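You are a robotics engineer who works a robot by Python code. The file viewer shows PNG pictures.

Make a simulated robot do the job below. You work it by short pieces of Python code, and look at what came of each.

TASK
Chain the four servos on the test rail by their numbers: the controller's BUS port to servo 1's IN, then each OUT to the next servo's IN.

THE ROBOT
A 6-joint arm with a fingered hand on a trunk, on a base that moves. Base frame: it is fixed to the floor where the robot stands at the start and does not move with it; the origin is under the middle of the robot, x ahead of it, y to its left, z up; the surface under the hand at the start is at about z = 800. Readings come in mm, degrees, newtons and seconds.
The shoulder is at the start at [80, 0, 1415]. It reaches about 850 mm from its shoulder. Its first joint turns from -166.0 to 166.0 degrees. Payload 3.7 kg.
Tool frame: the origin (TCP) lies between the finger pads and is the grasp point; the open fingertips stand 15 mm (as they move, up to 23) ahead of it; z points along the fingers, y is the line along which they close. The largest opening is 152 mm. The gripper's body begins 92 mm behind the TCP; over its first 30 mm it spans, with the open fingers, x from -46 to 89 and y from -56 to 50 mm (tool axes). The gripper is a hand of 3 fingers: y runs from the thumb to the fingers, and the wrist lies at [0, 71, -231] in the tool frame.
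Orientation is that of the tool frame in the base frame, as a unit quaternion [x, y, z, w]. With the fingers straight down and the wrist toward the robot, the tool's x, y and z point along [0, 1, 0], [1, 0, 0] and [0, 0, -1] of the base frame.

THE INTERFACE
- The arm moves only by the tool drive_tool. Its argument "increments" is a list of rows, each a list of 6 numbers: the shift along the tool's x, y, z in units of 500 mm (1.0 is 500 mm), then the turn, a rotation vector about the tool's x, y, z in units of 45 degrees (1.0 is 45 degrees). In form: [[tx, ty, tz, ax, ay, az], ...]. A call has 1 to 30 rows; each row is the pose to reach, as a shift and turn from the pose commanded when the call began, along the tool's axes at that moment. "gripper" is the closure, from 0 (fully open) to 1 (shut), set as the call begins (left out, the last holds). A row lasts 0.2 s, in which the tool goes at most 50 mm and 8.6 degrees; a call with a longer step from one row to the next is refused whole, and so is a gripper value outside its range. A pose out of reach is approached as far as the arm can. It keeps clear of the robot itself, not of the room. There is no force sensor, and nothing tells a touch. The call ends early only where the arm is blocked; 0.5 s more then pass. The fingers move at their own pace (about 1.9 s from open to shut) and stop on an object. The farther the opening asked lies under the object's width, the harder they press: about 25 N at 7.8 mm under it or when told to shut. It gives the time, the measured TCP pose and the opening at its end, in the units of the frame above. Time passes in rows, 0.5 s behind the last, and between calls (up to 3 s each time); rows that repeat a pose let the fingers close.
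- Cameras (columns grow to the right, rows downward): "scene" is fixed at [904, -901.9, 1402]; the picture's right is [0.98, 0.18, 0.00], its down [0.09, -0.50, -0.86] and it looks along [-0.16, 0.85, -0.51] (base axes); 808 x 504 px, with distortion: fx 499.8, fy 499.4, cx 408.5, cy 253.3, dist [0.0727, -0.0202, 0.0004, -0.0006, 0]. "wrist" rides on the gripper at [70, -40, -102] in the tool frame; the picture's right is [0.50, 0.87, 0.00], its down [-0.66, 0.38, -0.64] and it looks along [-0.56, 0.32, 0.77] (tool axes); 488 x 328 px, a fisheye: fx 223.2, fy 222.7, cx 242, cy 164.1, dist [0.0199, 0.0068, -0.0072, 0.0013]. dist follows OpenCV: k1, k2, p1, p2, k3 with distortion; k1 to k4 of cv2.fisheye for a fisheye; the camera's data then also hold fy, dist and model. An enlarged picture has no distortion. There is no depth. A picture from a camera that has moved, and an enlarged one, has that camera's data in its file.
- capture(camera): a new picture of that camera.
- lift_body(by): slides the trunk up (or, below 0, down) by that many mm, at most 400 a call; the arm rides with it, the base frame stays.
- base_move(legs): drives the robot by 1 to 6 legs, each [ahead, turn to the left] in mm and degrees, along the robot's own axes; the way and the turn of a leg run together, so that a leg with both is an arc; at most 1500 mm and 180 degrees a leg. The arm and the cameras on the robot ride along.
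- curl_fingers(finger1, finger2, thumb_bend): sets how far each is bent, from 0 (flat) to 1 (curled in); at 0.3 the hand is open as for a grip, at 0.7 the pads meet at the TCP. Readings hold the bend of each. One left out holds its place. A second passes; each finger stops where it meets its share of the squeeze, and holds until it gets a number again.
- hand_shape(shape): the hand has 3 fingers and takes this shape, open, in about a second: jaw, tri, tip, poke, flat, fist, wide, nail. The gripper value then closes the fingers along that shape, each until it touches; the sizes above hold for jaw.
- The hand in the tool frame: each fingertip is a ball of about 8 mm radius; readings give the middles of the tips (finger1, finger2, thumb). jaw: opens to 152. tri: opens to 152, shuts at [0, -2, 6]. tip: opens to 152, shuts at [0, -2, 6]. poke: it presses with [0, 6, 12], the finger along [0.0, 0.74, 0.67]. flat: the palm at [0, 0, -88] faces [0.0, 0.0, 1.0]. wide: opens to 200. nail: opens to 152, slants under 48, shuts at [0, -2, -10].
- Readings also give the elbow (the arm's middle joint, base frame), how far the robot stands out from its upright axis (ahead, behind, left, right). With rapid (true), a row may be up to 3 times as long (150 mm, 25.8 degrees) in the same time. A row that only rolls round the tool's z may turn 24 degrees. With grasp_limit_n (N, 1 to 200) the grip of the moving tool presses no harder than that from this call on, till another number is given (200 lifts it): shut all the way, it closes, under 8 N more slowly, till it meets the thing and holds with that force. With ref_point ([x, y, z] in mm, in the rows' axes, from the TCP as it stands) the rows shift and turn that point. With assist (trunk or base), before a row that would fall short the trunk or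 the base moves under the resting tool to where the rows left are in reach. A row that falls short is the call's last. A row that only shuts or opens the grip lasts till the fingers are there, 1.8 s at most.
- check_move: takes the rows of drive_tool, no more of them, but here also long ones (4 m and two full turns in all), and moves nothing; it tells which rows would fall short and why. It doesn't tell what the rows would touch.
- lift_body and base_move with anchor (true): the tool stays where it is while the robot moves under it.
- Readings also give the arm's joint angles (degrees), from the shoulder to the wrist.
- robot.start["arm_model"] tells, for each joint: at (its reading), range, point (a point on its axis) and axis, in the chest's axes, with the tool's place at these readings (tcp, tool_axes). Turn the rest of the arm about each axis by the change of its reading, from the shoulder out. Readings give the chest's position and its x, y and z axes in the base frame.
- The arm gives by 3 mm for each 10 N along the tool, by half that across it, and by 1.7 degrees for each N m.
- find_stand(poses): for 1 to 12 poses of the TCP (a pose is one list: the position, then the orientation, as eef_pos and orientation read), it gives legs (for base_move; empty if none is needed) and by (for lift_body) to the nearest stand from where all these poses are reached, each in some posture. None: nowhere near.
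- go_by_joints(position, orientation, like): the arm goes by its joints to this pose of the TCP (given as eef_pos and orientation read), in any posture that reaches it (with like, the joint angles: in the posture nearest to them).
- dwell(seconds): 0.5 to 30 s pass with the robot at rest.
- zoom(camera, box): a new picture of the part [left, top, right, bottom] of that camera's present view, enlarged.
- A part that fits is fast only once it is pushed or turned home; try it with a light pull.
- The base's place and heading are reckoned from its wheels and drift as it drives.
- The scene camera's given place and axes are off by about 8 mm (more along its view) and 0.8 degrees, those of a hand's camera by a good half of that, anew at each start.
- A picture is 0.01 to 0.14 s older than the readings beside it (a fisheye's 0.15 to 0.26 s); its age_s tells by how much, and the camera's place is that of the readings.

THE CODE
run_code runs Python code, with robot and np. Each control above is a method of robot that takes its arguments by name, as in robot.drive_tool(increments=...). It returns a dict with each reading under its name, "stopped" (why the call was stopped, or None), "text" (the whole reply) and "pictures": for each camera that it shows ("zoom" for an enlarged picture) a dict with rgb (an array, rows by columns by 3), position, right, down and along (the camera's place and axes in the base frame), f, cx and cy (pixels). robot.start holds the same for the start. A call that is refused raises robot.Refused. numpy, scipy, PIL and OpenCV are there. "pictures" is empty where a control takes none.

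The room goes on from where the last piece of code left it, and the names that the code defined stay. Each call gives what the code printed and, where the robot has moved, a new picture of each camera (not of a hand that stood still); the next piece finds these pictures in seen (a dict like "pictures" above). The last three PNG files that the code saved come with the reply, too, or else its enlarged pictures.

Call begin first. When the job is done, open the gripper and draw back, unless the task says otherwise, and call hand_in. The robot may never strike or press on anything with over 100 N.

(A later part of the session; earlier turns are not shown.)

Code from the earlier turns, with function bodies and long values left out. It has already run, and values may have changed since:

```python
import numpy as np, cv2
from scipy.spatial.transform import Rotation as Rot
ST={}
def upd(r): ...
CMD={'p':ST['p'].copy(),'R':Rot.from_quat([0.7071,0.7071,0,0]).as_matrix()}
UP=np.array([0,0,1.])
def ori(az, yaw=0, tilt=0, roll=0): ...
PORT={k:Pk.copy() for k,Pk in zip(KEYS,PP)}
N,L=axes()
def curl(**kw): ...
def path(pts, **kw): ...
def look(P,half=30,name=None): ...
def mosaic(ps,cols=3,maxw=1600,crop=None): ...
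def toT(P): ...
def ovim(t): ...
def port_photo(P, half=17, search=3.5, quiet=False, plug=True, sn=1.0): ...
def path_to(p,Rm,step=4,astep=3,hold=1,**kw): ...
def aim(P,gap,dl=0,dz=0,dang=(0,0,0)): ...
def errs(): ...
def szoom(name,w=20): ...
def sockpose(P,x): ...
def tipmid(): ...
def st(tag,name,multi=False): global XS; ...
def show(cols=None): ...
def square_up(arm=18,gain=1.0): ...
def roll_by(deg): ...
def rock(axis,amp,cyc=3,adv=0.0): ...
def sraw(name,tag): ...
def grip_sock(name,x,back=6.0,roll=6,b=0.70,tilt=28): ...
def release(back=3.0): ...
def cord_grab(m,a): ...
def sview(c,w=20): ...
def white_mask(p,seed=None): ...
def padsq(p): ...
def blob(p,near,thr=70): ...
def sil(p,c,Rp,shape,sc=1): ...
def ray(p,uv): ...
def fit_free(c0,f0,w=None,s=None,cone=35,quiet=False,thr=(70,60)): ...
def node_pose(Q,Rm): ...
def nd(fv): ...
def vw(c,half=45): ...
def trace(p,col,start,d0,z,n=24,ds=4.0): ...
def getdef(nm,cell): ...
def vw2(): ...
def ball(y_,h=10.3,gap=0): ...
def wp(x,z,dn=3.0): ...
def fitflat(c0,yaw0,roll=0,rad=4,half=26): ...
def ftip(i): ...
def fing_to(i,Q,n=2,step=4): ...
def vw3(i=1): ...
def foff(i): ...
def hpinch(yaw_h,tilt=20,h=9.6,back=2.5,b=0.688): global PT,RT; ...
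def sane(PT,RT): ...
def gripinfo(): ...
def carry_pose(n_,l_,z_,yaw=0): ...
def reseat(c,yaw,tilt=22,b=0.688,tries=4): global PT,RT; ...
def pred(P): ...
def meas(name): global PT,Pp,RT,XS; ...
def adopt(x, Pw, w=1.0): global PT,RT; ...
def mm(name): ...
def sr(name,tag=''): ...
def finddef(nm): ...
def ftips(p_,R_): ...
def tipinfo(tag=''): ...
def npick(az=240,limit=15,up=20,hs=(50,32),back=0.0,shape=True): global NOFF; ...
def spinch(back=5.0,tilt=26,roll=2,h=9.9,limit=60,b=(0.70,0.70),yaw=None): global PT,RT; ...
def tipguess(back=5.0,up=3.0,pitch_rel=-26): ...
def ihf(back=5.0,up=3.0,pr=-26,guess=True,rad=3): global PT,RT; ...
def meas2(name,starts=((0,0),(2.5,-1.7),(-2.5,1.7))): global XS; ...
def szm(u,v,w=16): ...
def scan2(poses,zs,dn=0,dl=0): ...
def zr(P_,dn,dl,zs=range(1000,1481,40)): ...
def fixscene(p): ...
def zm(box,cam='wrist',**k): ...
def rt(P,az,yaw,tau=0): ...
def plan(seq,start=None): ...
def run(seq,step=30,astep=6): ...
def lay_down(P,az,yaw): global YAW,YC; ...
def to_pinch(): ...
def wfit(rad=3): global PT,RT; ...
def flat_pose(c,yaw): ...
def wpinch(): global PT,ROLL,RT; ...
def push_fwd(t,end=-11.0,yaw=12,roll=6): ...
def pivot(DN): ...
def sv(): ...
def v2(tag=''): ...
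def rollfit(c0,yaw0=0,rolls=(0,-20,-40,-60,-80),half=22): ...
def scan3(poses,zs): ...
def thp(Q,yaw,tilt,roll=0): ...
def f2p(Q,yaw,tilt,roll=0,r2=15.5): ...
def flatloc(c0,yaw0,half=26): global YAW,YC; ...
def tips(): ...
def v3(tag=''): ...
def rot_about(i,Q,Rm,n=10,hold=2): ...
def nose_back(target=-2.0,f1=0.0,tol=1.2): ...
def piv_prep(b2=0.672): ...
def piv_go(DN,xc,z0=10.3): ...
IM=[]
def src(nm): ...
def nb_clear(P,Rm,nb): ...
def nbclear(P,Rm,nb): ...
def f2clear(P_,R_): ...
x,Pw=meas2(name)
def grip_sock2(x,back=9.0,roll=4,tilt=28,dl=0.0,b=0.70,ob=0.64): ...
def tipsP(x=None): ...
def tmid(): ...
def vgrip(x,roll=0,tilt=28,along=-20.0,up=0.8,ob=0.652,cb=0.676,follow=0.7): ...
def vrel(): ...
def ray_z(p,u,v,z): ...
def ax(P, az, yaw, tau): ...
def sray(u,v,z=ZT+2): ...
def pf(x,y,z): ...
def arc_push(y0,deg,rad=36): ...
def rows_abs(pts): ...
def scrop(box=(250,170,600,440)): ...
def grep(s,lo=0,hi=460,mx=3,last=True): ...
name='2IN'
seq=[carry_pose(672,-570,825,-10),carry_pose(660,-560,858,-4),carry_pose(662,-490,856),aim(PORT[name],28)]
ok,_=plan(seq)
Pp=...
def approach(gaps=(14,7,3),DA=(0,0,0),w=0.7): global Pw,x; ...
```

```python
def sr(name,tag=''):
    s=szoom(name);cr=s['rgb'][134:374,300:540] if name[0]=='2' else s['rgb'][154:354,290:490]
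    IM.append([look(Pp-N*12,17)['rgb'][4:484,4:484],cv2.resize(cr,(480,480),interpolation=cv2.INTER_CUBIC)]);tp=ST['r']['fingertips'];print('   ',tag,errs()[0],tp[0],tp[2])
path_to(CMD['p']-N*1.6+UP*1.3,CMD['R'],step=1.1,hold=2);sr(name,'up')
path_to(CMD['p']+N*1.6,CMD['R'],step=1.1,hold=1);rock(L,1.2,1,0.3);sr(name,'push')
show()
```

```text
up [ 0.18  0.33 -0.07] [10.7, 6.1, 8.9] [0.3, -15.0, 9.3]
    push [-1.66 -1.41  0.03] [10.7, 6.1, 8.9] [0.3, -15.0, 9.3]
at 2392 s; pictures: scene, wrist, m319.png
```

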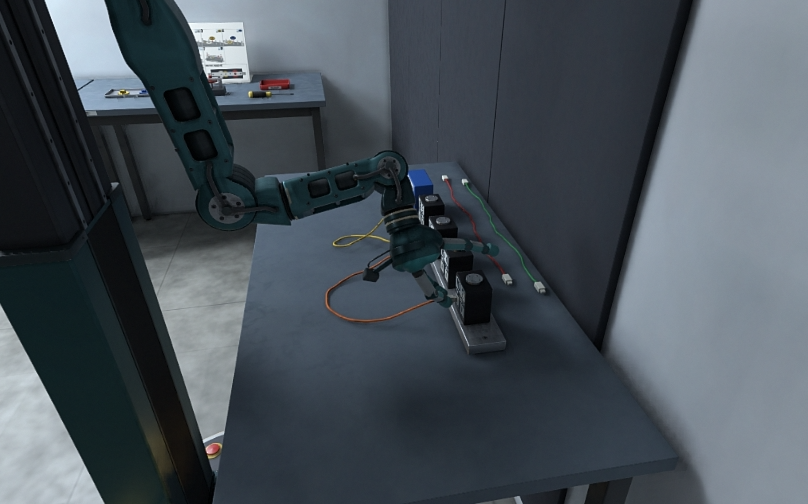

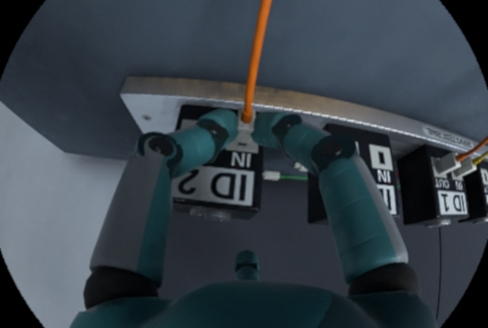

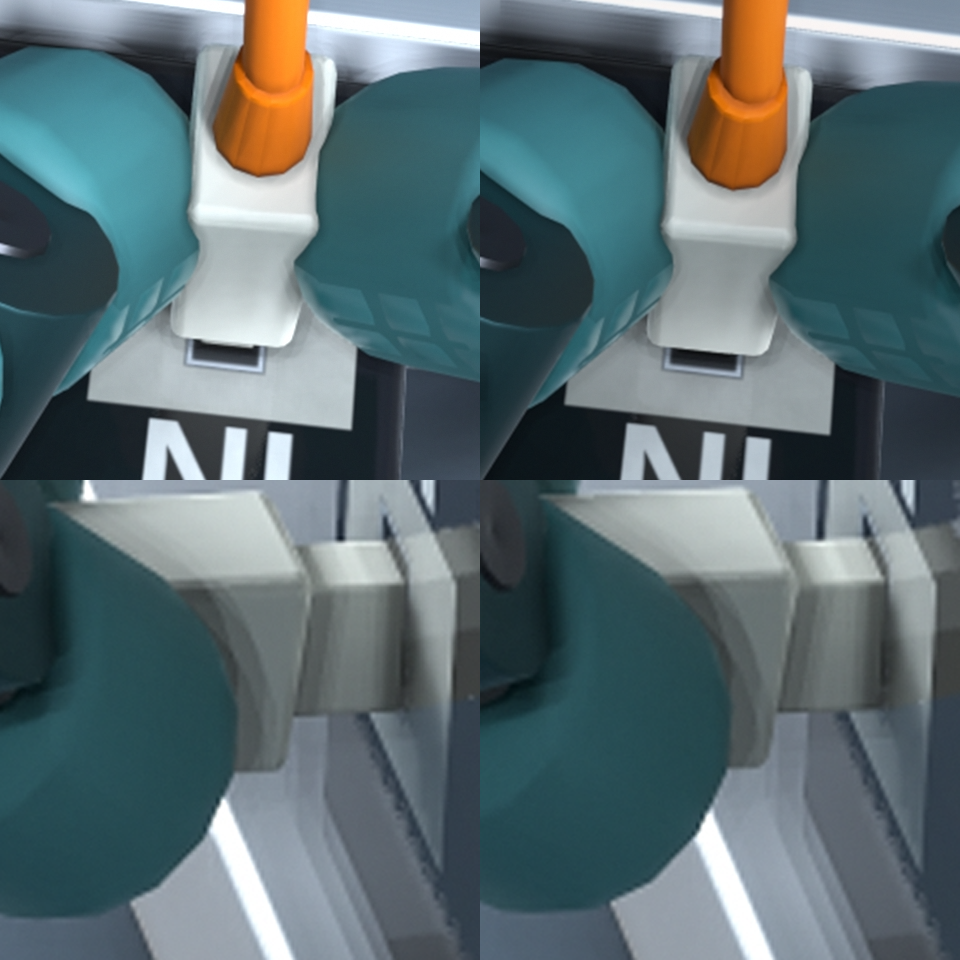

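```python
path_to(CMD['p']-UP*2.6-L*0.5,CMD['R'],step=1.0,hold=2);sr(name,'down')
rock(L,2.2,3,0.8);sr(name,'rockL')
rock(L,2.4,3,1.0);sr(name,'rockL')
show()
```

```text
down [-1.36 -0.71 -0.97] [10.3, 4.5, 9.4] [-0.3, -12.5, 9.2]
    rockL [-1.7  -0.89 -1.27] [8.8, 4.5, 9.4] [0.2, -15.4, 10.4]
    rockL [-1.58  1.14 -0.97] [8.8, 4.5, 9.4] [0.2, -15.4, 10.4]
at 2402 s; pictures: scene, wrist, m320.png
```

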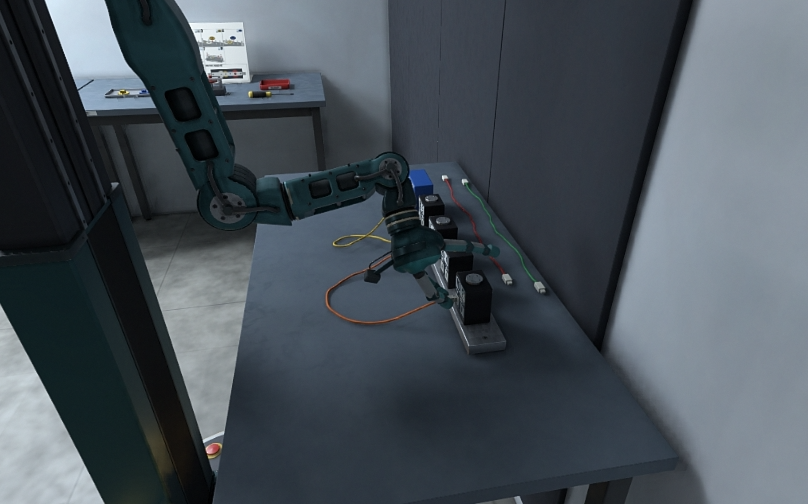

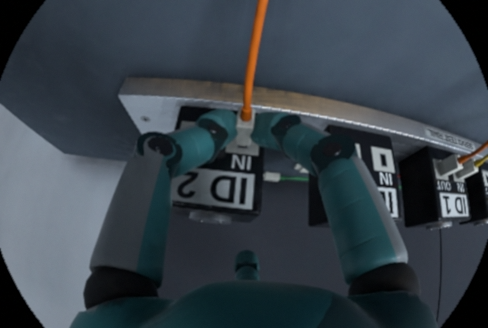

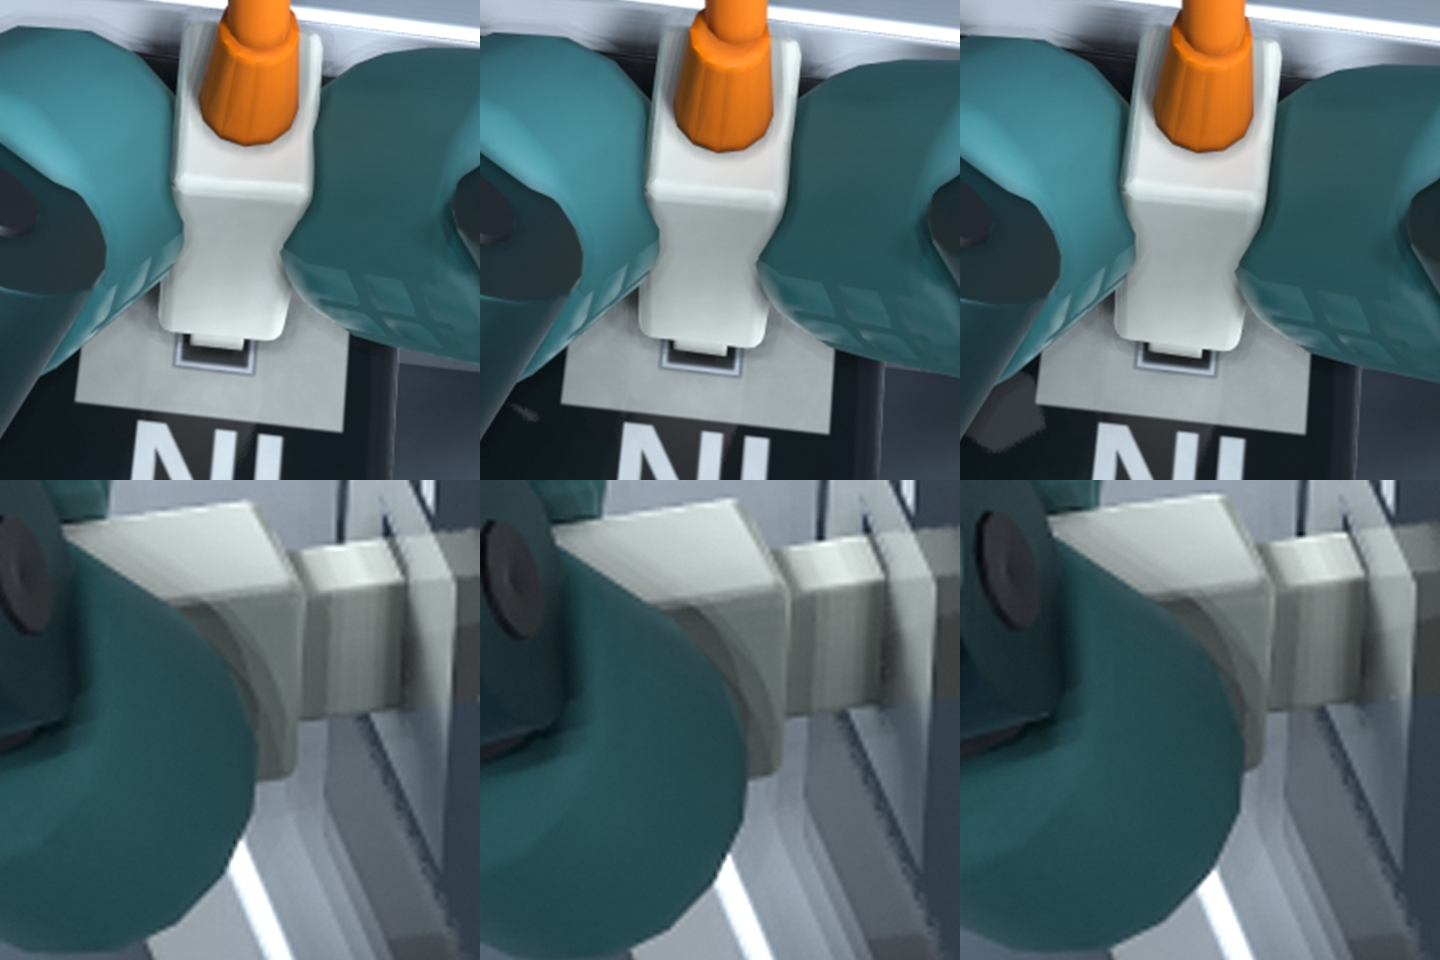

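```python
path_to(CMD['p']+N*1.2+UP*0.5,CMD['R'],step=1.2,hold=0)
rock(L,3.3,2,0.6);sr(name,'rockL');tipinfo()
show()
```

```text
rockL [-1.21 -0.46 -0.27] [8.8, 4.5, 9.4] [0.2, -15.4, 10.4]
 [8.8 4.5 9.4] [  0.2 -15.4  10.4] [0.68, 0.03, 0.7] d 21.7 roll 0.4 yaw 0.8 z [np.float64(48.4), np.float64(48.2)] [-1.21 -0.46 -0.27]
at 2406 s; pictures: scene, wrist, m321.png
```

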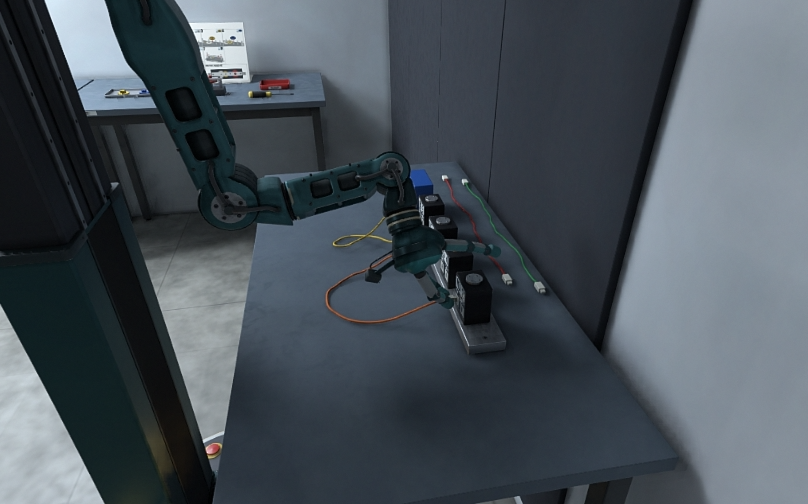

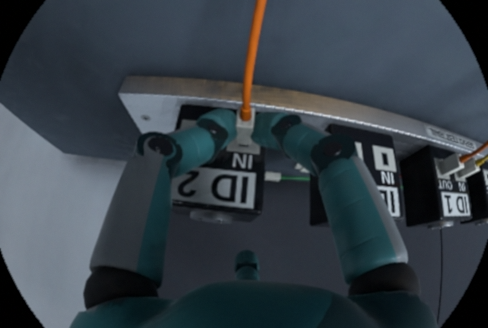

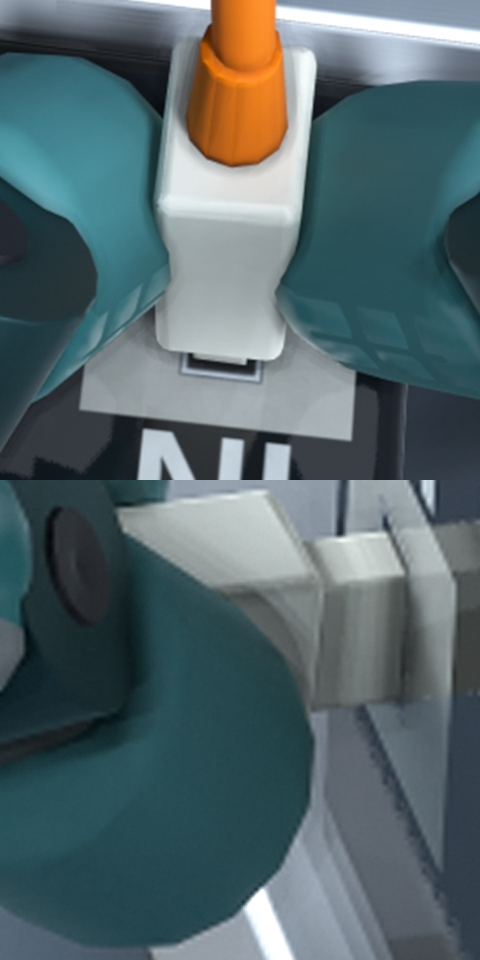

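```python
path_to(CMD['p']+N*0.6,CMD['R'],step=1.2,hold=0)
rock(L,3.6,3,0.8);sr(name,'rockL')
rock(L,3.6,3,1.0);sr(name,'rockL');tipinfo()
show()
```

```text
rockL [-2.48 -1.49 -0.87] [8.8, 4.5, 9.4] [0.2, -15.4, 10.4]
    rockL [-1.18 -0.02 -1.37] [8.8, 4.5, 9.4] [0.2, -15.4, 10.4]
 [8.8 4.5 9.4] [  0.2 -15.4  10.4] [0.67, 0.03, 0.7] d 21.7 roll 0.5 yaw 0.8 z [np.float64(47.3), np.float64(47.1)] [-1.18 -0.02 -1.37]
at 2415 s; pictures: scene, wrist, m322.png
```

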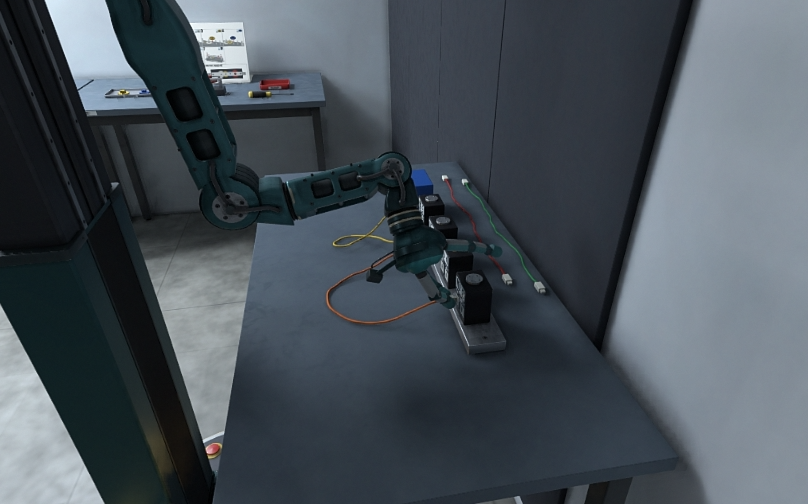

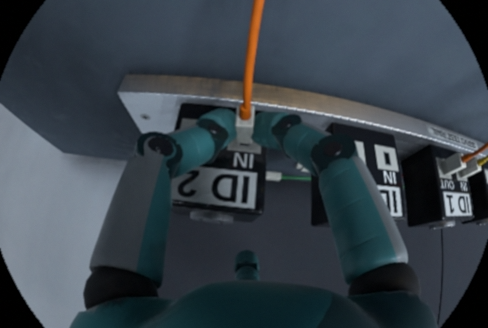

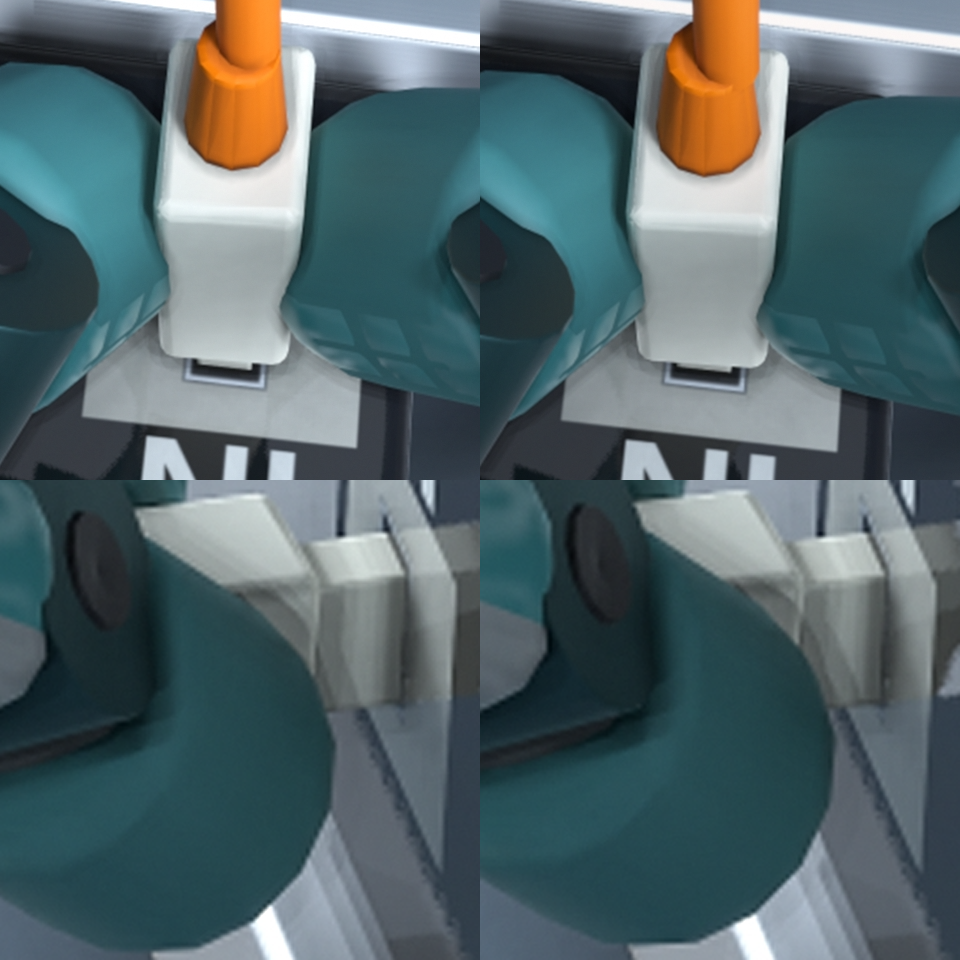

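```python
path_to(CMD['p']-N*1.0,CMD['R'],step=1.2,hold=1)
curl(finger1=0.635,thumb_bend=0.635);upd(robot.dwell(seconds=0.5))
path_to(CMD['p']-N*8,CMD['R'],step=3,hold=2)
XS=np.array([2.8,0,0,0,7,0.]);st('hang',name,True);print(tipsP());tipinfo();sr(name);show()
```

```text
tips [[19.0, 10.9, 7.7], [-99.3, 56.4, -12.3], [-0.4, -22.8, 5.7]] [0.63, 0.03, 0.63]
2IN depth 0.8  l -0.1 z -0.2  yaw 3.2 pitch -1.3 roll -0.6 score 183 [140, 59] port [ 0.7 -0.7  0.5]
    hang [-0.54  0.04 -0.77] [19.0, 10.9, 7.7] [0.7, -22.3, 6.0]
[[-12.7, -1.1, 20.8], [-12.9, 3.0, -16.9]]
 [19.  10.9  7.7] [  0.7 -22.3   6. ] [0.63, 0.03, 0.63] d 37.9 roll -6.8 yaw 3.0 z [np.float64(45.6), np.float64(50.1)] [-0.54  0.04 -0.77]
     [-0.54  0.04 -0.77] [19.0, 10.9, 7.7] [0.7, -22.3, 6.0]
at 2418 s; pictures: scene, wrist, m323.png
```

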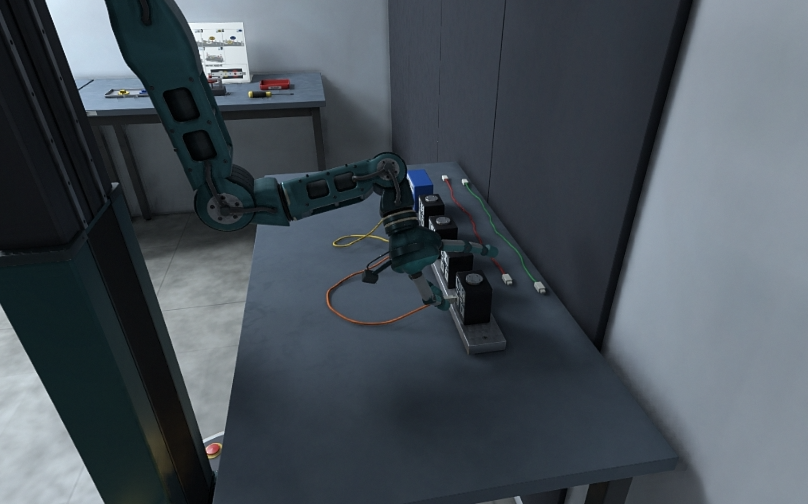

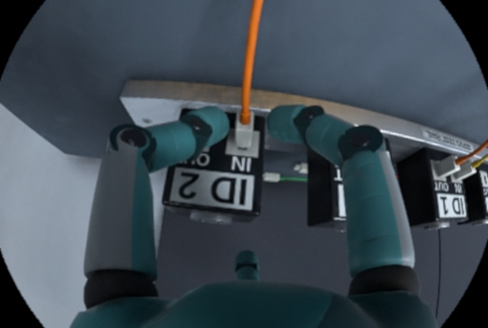

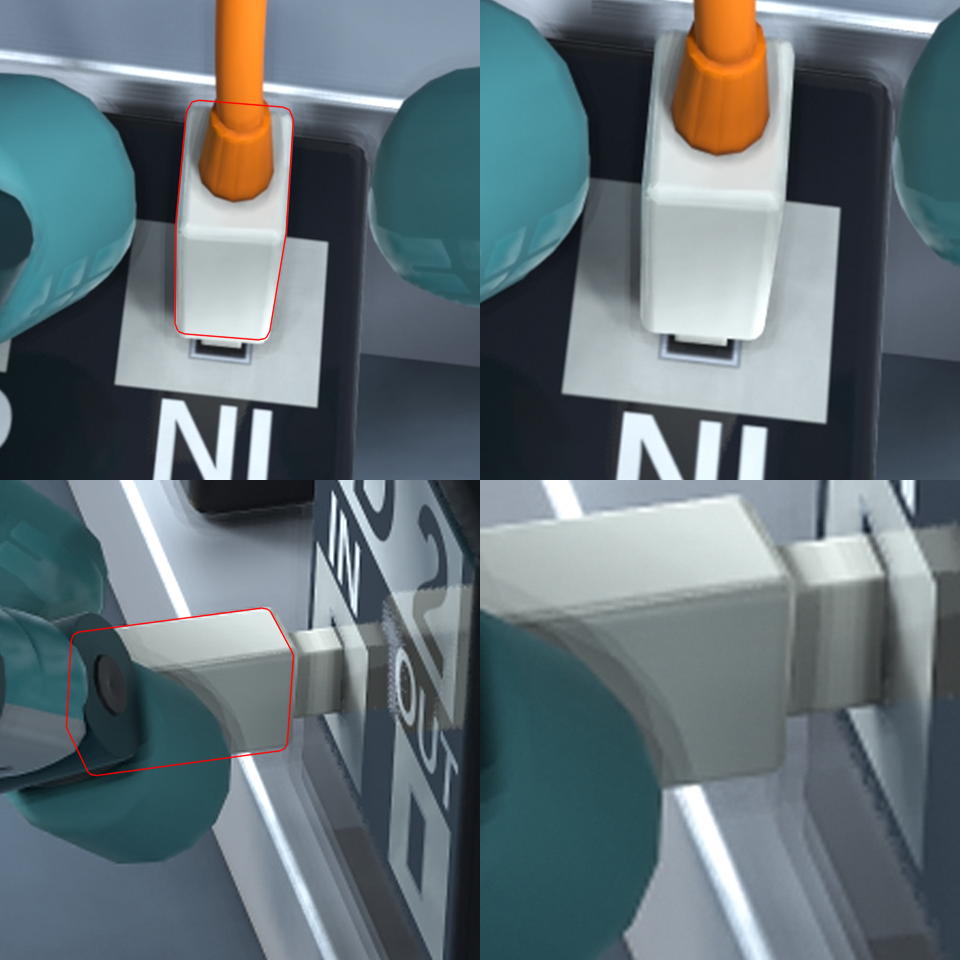

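```python
XS[0]=1.5
def place_tips(x,along=-15.0,up=0.3,left=0.0,roll=2,tilt=29,yaw=0):
    c,Rp=sockpose(Pp,x);G=c+Rp[:,0]*along+UP*up+L*left;Rm=ori(150,yaw,tilt,roll);tp=np.array(ST['r']['fingertips']);m=(tp[0]+tp[2])/2
    e=ST['p']-CMD['p'];path_to(G-Rm@m-e*0.3,Rm,step=2.5,astep=2.5,hold=2);print('placed',tipsP(x))
place_tips(XS,-15.5,0.3,0.0,2,29,3)
curl(finger1=0.705,thumb_bend=0.705);print(tipsP());tipinfo();sr(name,'closed')
path_to(CMD['p']+N*2.0,CMD['R'],step=1.0,hold=2);sr(name,'push');print(tipsP());tipinfo()
show()
```

```text
placed [[-14.1, 0.3, 19.5], [-15.6, -0.3, -18.4]]
tips [[14.3, 8.0, 9.8], [-99.3, 56.4, -12.3], [0.2, -6.6, 6.7]] [0.64, 0.03, 0.7]
[[-11.8, -0.1, 14.2], [-9.2, 4.2, -5.7]]
 [14.3  8.   9.8] [ 0.2 -6.6  6.7] [0.64, 0.03, 0.7] d 20.5 roll -12.5 yaw 11.1 z [np.float64(46.6), np.float64(51.1)] [-0.51  0.15 -0.21]
    closed [-0.51  0.15 -0.21] [14.3, 8.0, 9.8] [0.2, -6.6, 6.7]
    push [-1.97 -0.39 -0.51] [15.4, 8.3, 10.7] [-0.1, -5.4, 5.9]
[[-11.6, -1.6, 14.5], [-8.3, 5.1, -5.4]]
 [15.4  8.3 10.7] [-0.1 -5.4  5.9] [0.63, 0.03, 0.71] d 21.2 roll -18.5 yaw 12.9 z [np.float64(45.2), np.float64(51.9)] [-1.97 -0.39 -0.51]
at 2421 s; pictures: scene, wrist, m324.png
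```

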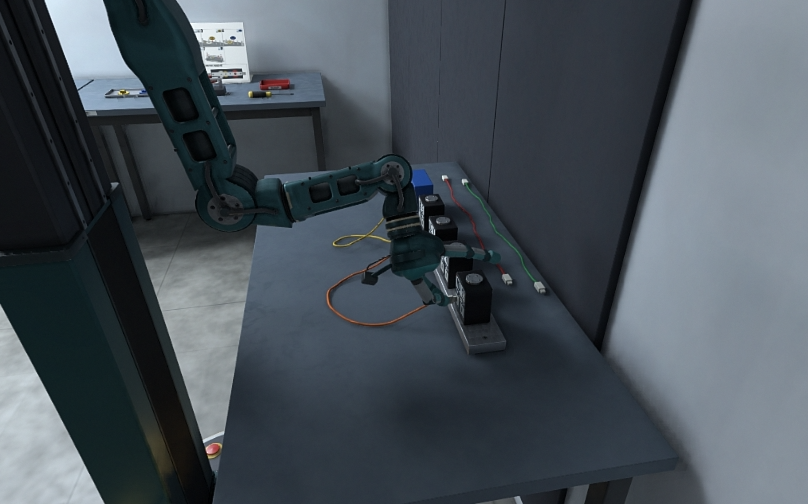

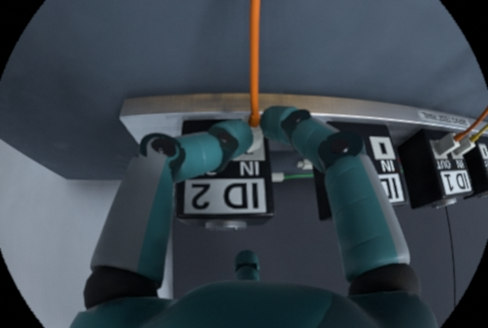

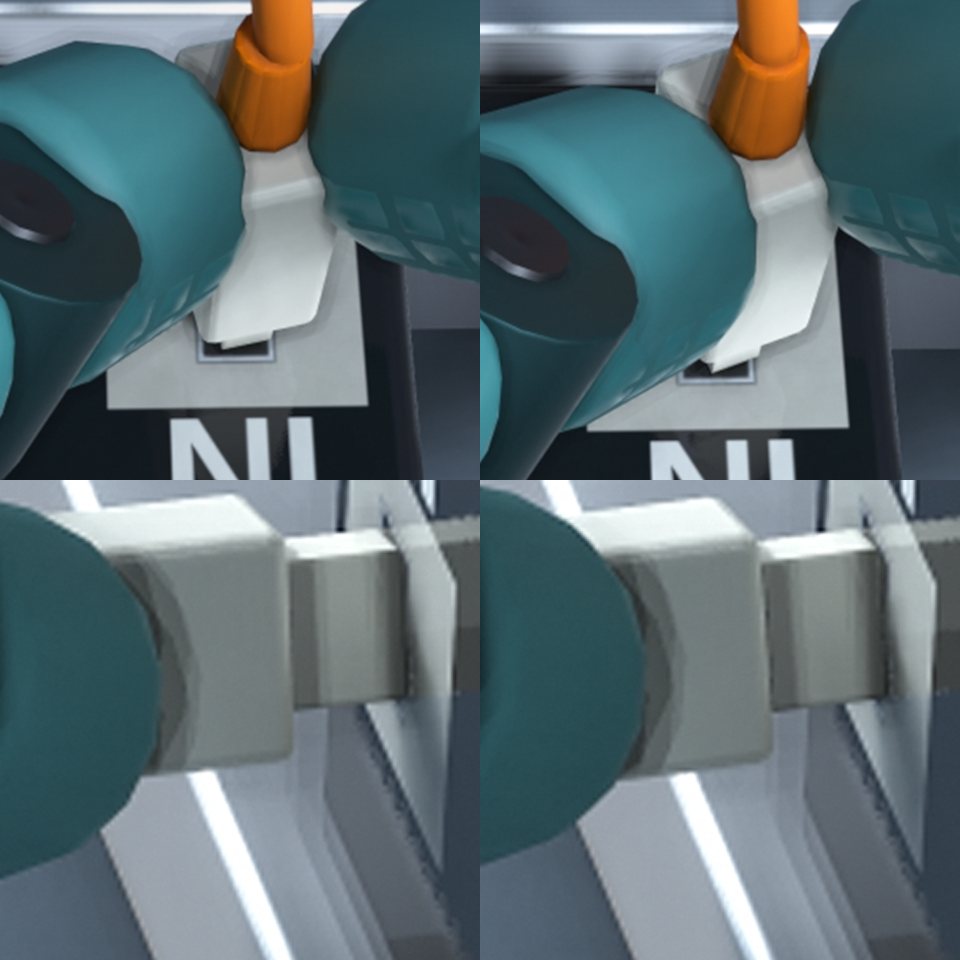

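```python
def roll_shift(deg,d,n=5):
    p0,R0=CMD['p'].copy(),CMD['R'].copy();pts=[]
    for k in range(1,n+1):
        Rr=Rot.from_rotvec(N*np.radians(deg*k/n)).as_matrix();pts.append((Pp+Rr@(p0+d*k/n-Pp),Rr@R0))
    path(pts+[pts[-1]]*2)
print(vrel())
roll_shift(10,-L*1.8-UP*0.5);sr(name,'r10');print(vrel());tipinfo()
roll_shift(8,-L*1.2-UP*0.3);sr(name,'r18');print(vrel());tipinfo();print(toT(ftip(1)))
show()
```

```text
[-28.4   2.9   2.1]
    r10 [-2.32 -0.17 -1.47] [16.5, 9.0, 10.4] [-0.2, -5.2, 4.3]
[-29.4   1.4   1.7]
 [16.5  9.  10.4] [-0.2 -5.2  4.3] [0.63, 0.03, 0.72] d 22.8 roll -11.5 yaw 11.7 z [np.float64(45.9), np.float64(50.4)] [-2.32 -0.17 -1.47]
    r18 [-0.97 -0.63 -1.58] [16.5, 9.0, 10.4] [0.0, -4.3, 4.3]
[-27.9  -0.3   1.5]
 [16.5  9.  10.4] [ 0.  -4.3  4.3] [0.63, 0.03, 0.72] d 22.1 roll -5.1 yaw 12.6 z [np.float64(47.0), np.float64(48.9)] [-0.97 -0.63 -1.58]
[ 793.78 -481.44  918.91]
at 2424 s; pictures: scene, wrist, m325.png
```

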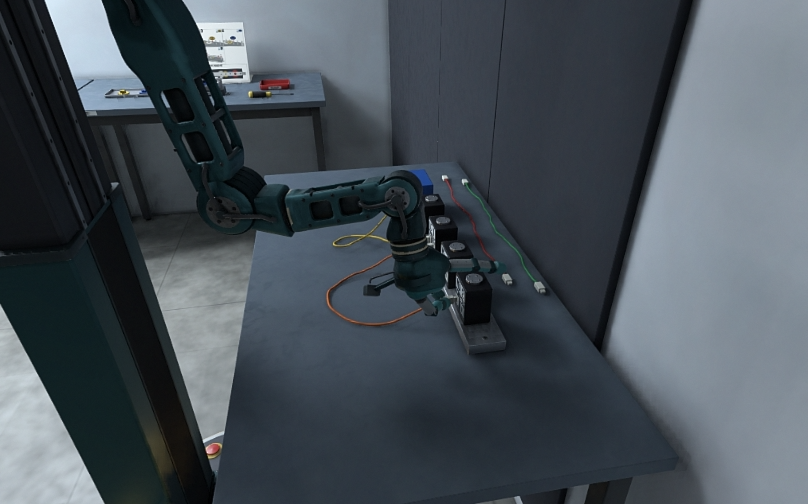

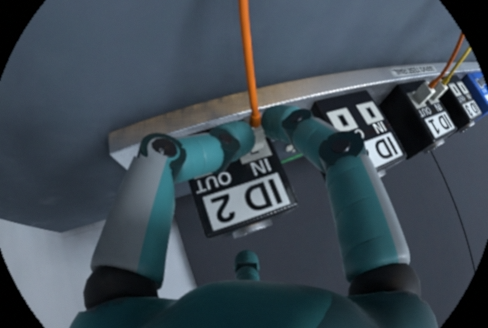

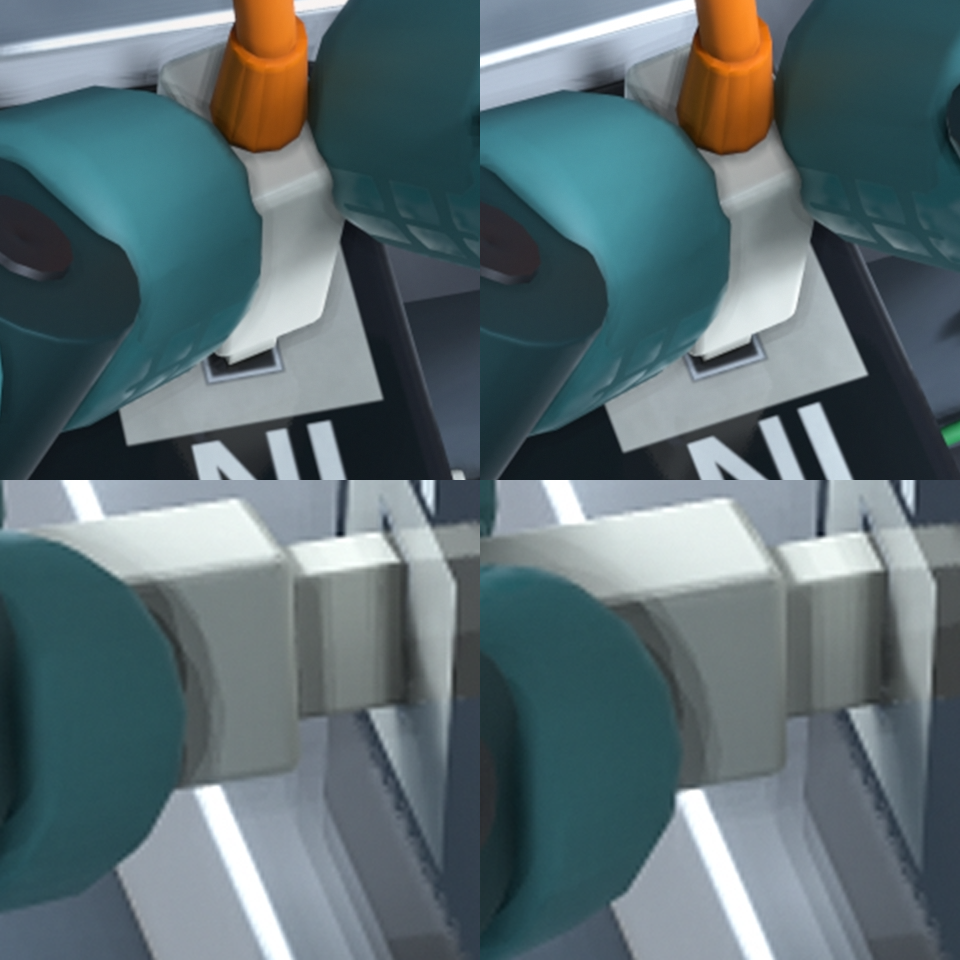

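```python
roll_shift(3.5,N*2.0+UP*0.4,3);sr(name,'push')
rock(L,2.2,3,0.6);sr(name,'rockL')
rock(L,2.4,3,0.8);sr(name,'rockL');tipinfo();print(vrel())
show()
```

```text
push [-2.43 -0.55 -0.55] [16.5, 9.0, 10.4] [0.0, -4.3, 4.3]
    rockL [-1.67 -1.2   0.35] [16.5, 9.0, 10.4] [-0.2, -3.4, 2.8]
    rockL [-1.59 -1.43 -0.95] [16.5, 9.0, 10.4] [-0.2, -3.4, 2.8]
 [16.5  9.  10.4] [-0.2 -3.4  2.8] [0.63, 0.03, 0.73] d 22.1 roll -6.0 yaw 12.0 z [np.float64(48.8), np.float64(51.1)] [-1.59 -1.43 -0.95]
[-25.3  -1.3   3.5]
at 2434 s; pictures: scene, wrist, m326.png
```

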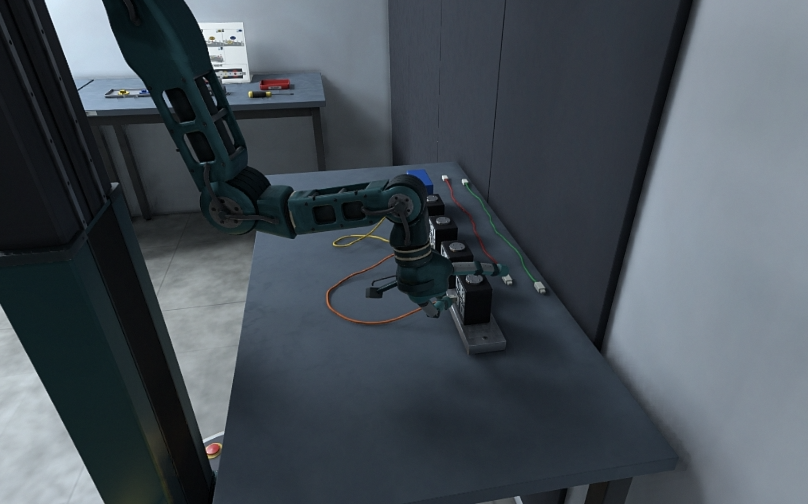

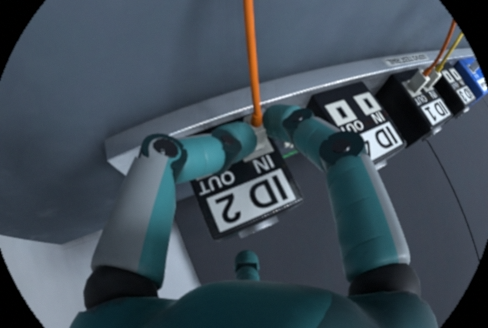

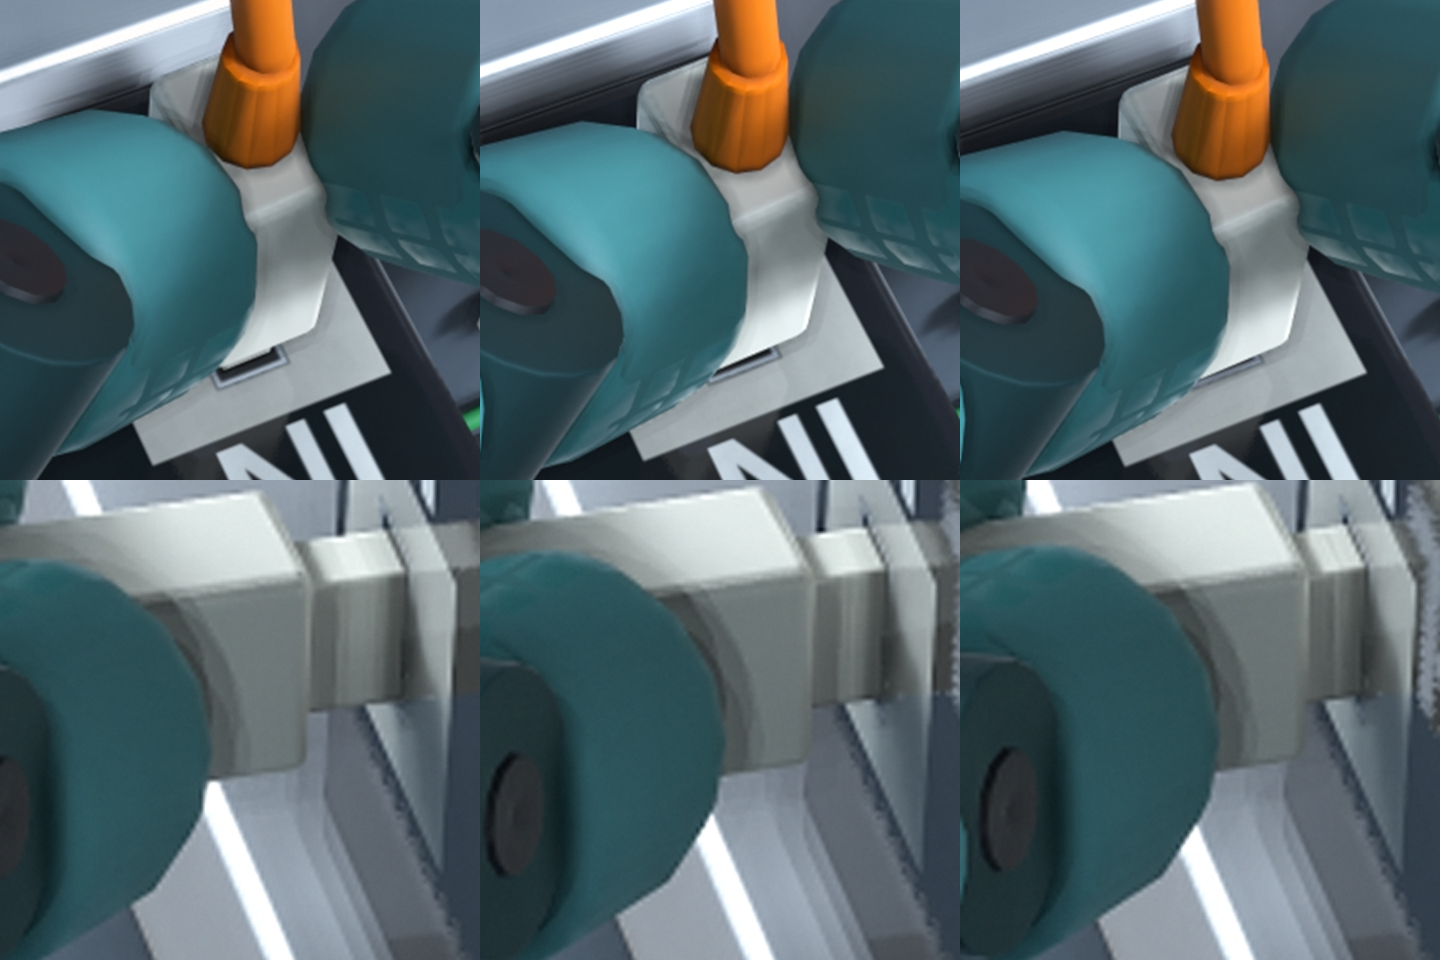

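```python
path_to(CMD['p']+N*0.8-L*0.3-UP*0.4,CMD['R'],step=1.2,hold=0)
rock(L,2.4,4,1.4);sr(name,'rockL')
rock(L,2.4,4,1.4);sr(name,'rockL')
rock(L,2.2,4,1.2);sr(name,'rockL');tipinfo();print(vrel())
show()
```

```text
rockL [-2.31 -1.18 -0.15] [15.6, 9.7, 11.5] [-0.2, -3.4, 2.8]
    rockL [-2.17 -0.82 -0.45] [16.9, 10.3, 11.1] [-0.2, -3.4, 2.8]
    rockL [-3.54 -0.97 -1.85] [16.9, 10.3, 11.1] [0.0, -2.0, 2.7]
 [16.9 10.3 11.1] [ 0.  -2.   2.7] [0.62, 0.03, 0.73] d 22.5 roll -7.7 yaw 11.2 z [np.float64(47.6), np.float64(50.6)] [-3.54 -0.97 -1.85]
[-21.9   0.1   2.7]
at 2451 s; pictures: scene, wrist, m327.png
```

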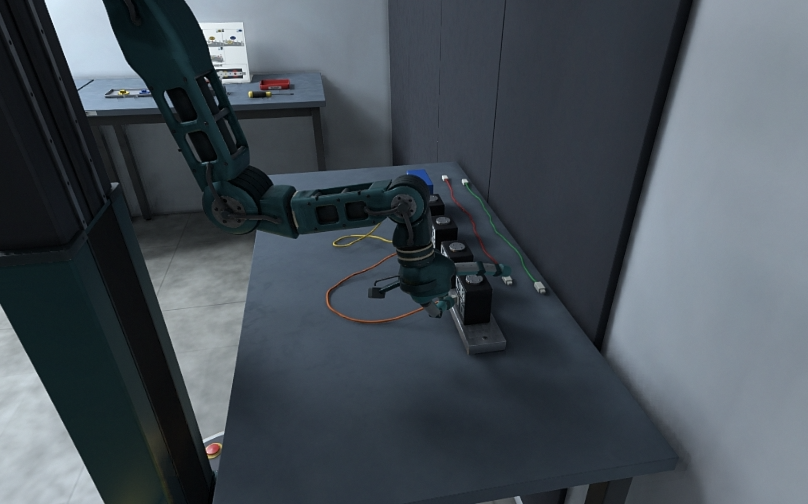

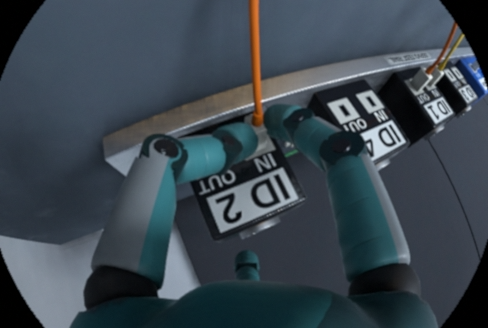

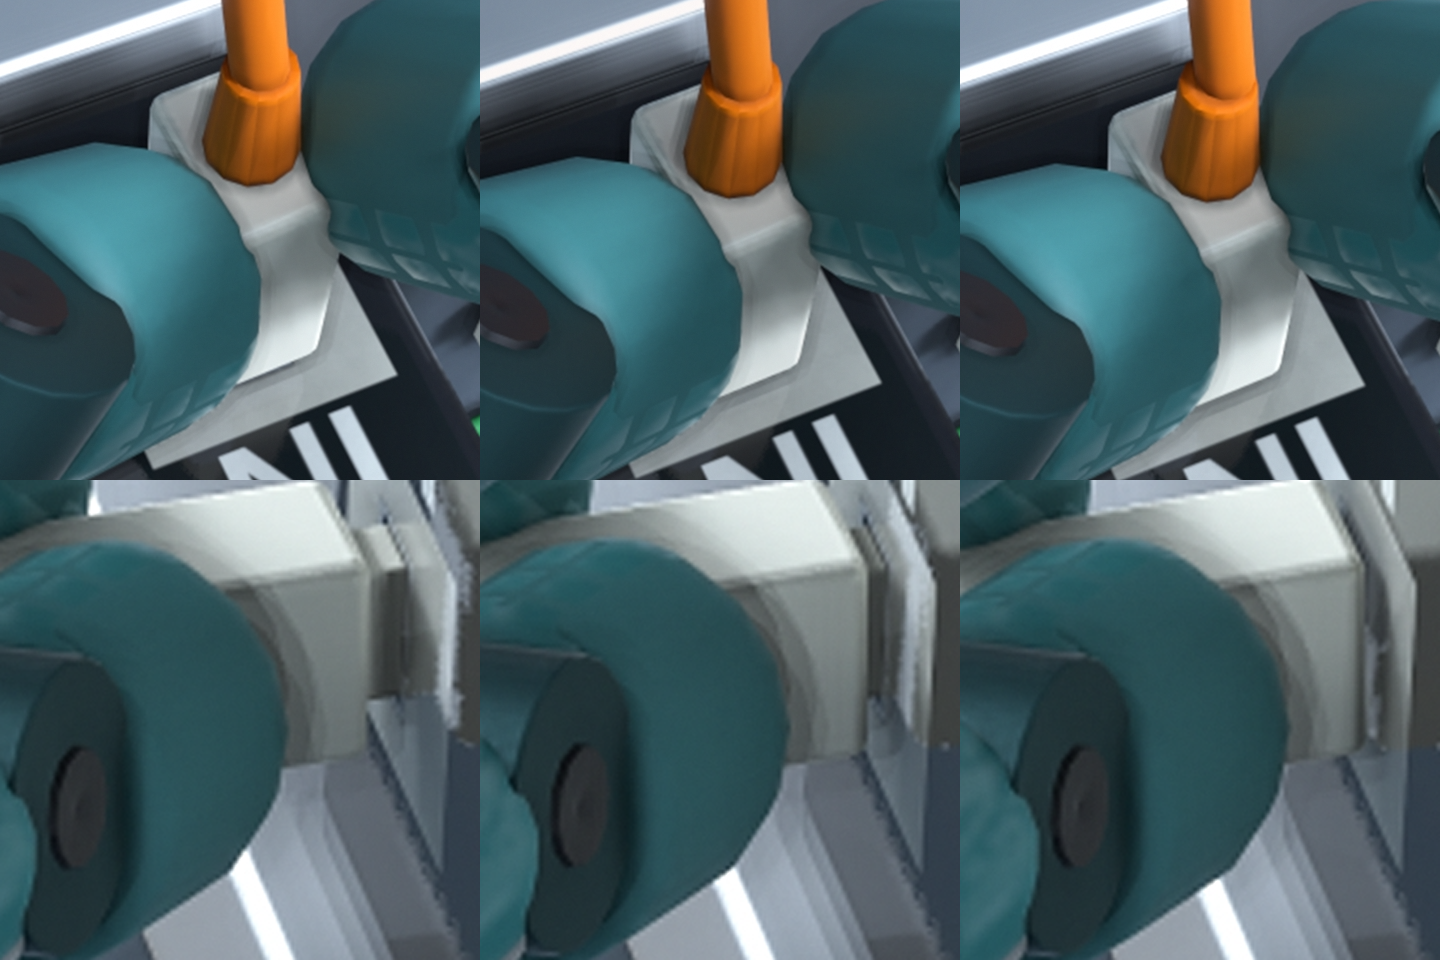

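```python
path_to(CMD['p']-L*1.0,CMD['R'],step=1.2,hold=0)
rock(L,2.0,4,0.4);sr(name,'rockL')
rock(UP,1.6,3,0.4);sr(name,'rockU')
rock(L,1.4,3,0.3);sr(name,'rockL');tipinfo();print(vrel())
show()
```

```text
rockL [-2.26 -1.17 -1.65] [16.9, 10.3, 11.1] [0.0, -2.0, 2.7]
    rockU [-2.59 -0.98 -1.85] [16.9, 10.3, 11.1] [0.2, -2.2, 2.2]
    rockL [-2.76 -0.93 -1.65] [16.9, 10.3, 11.1] [0.0, -2.5, 3.3]
 [16.9 10.3 11.1] [ 0.  -2.5  3.3] [0.62, 0.03, 0.73] d 22.6 roll -5.7 yaw 11.3 z [np.float64(47.8), np.float64(50.0)] [-2.76 -0.93 -1.65]
[-20.   -0.9   2.5]
at 2465 s; pictures: scene, wrist, m328.png
```

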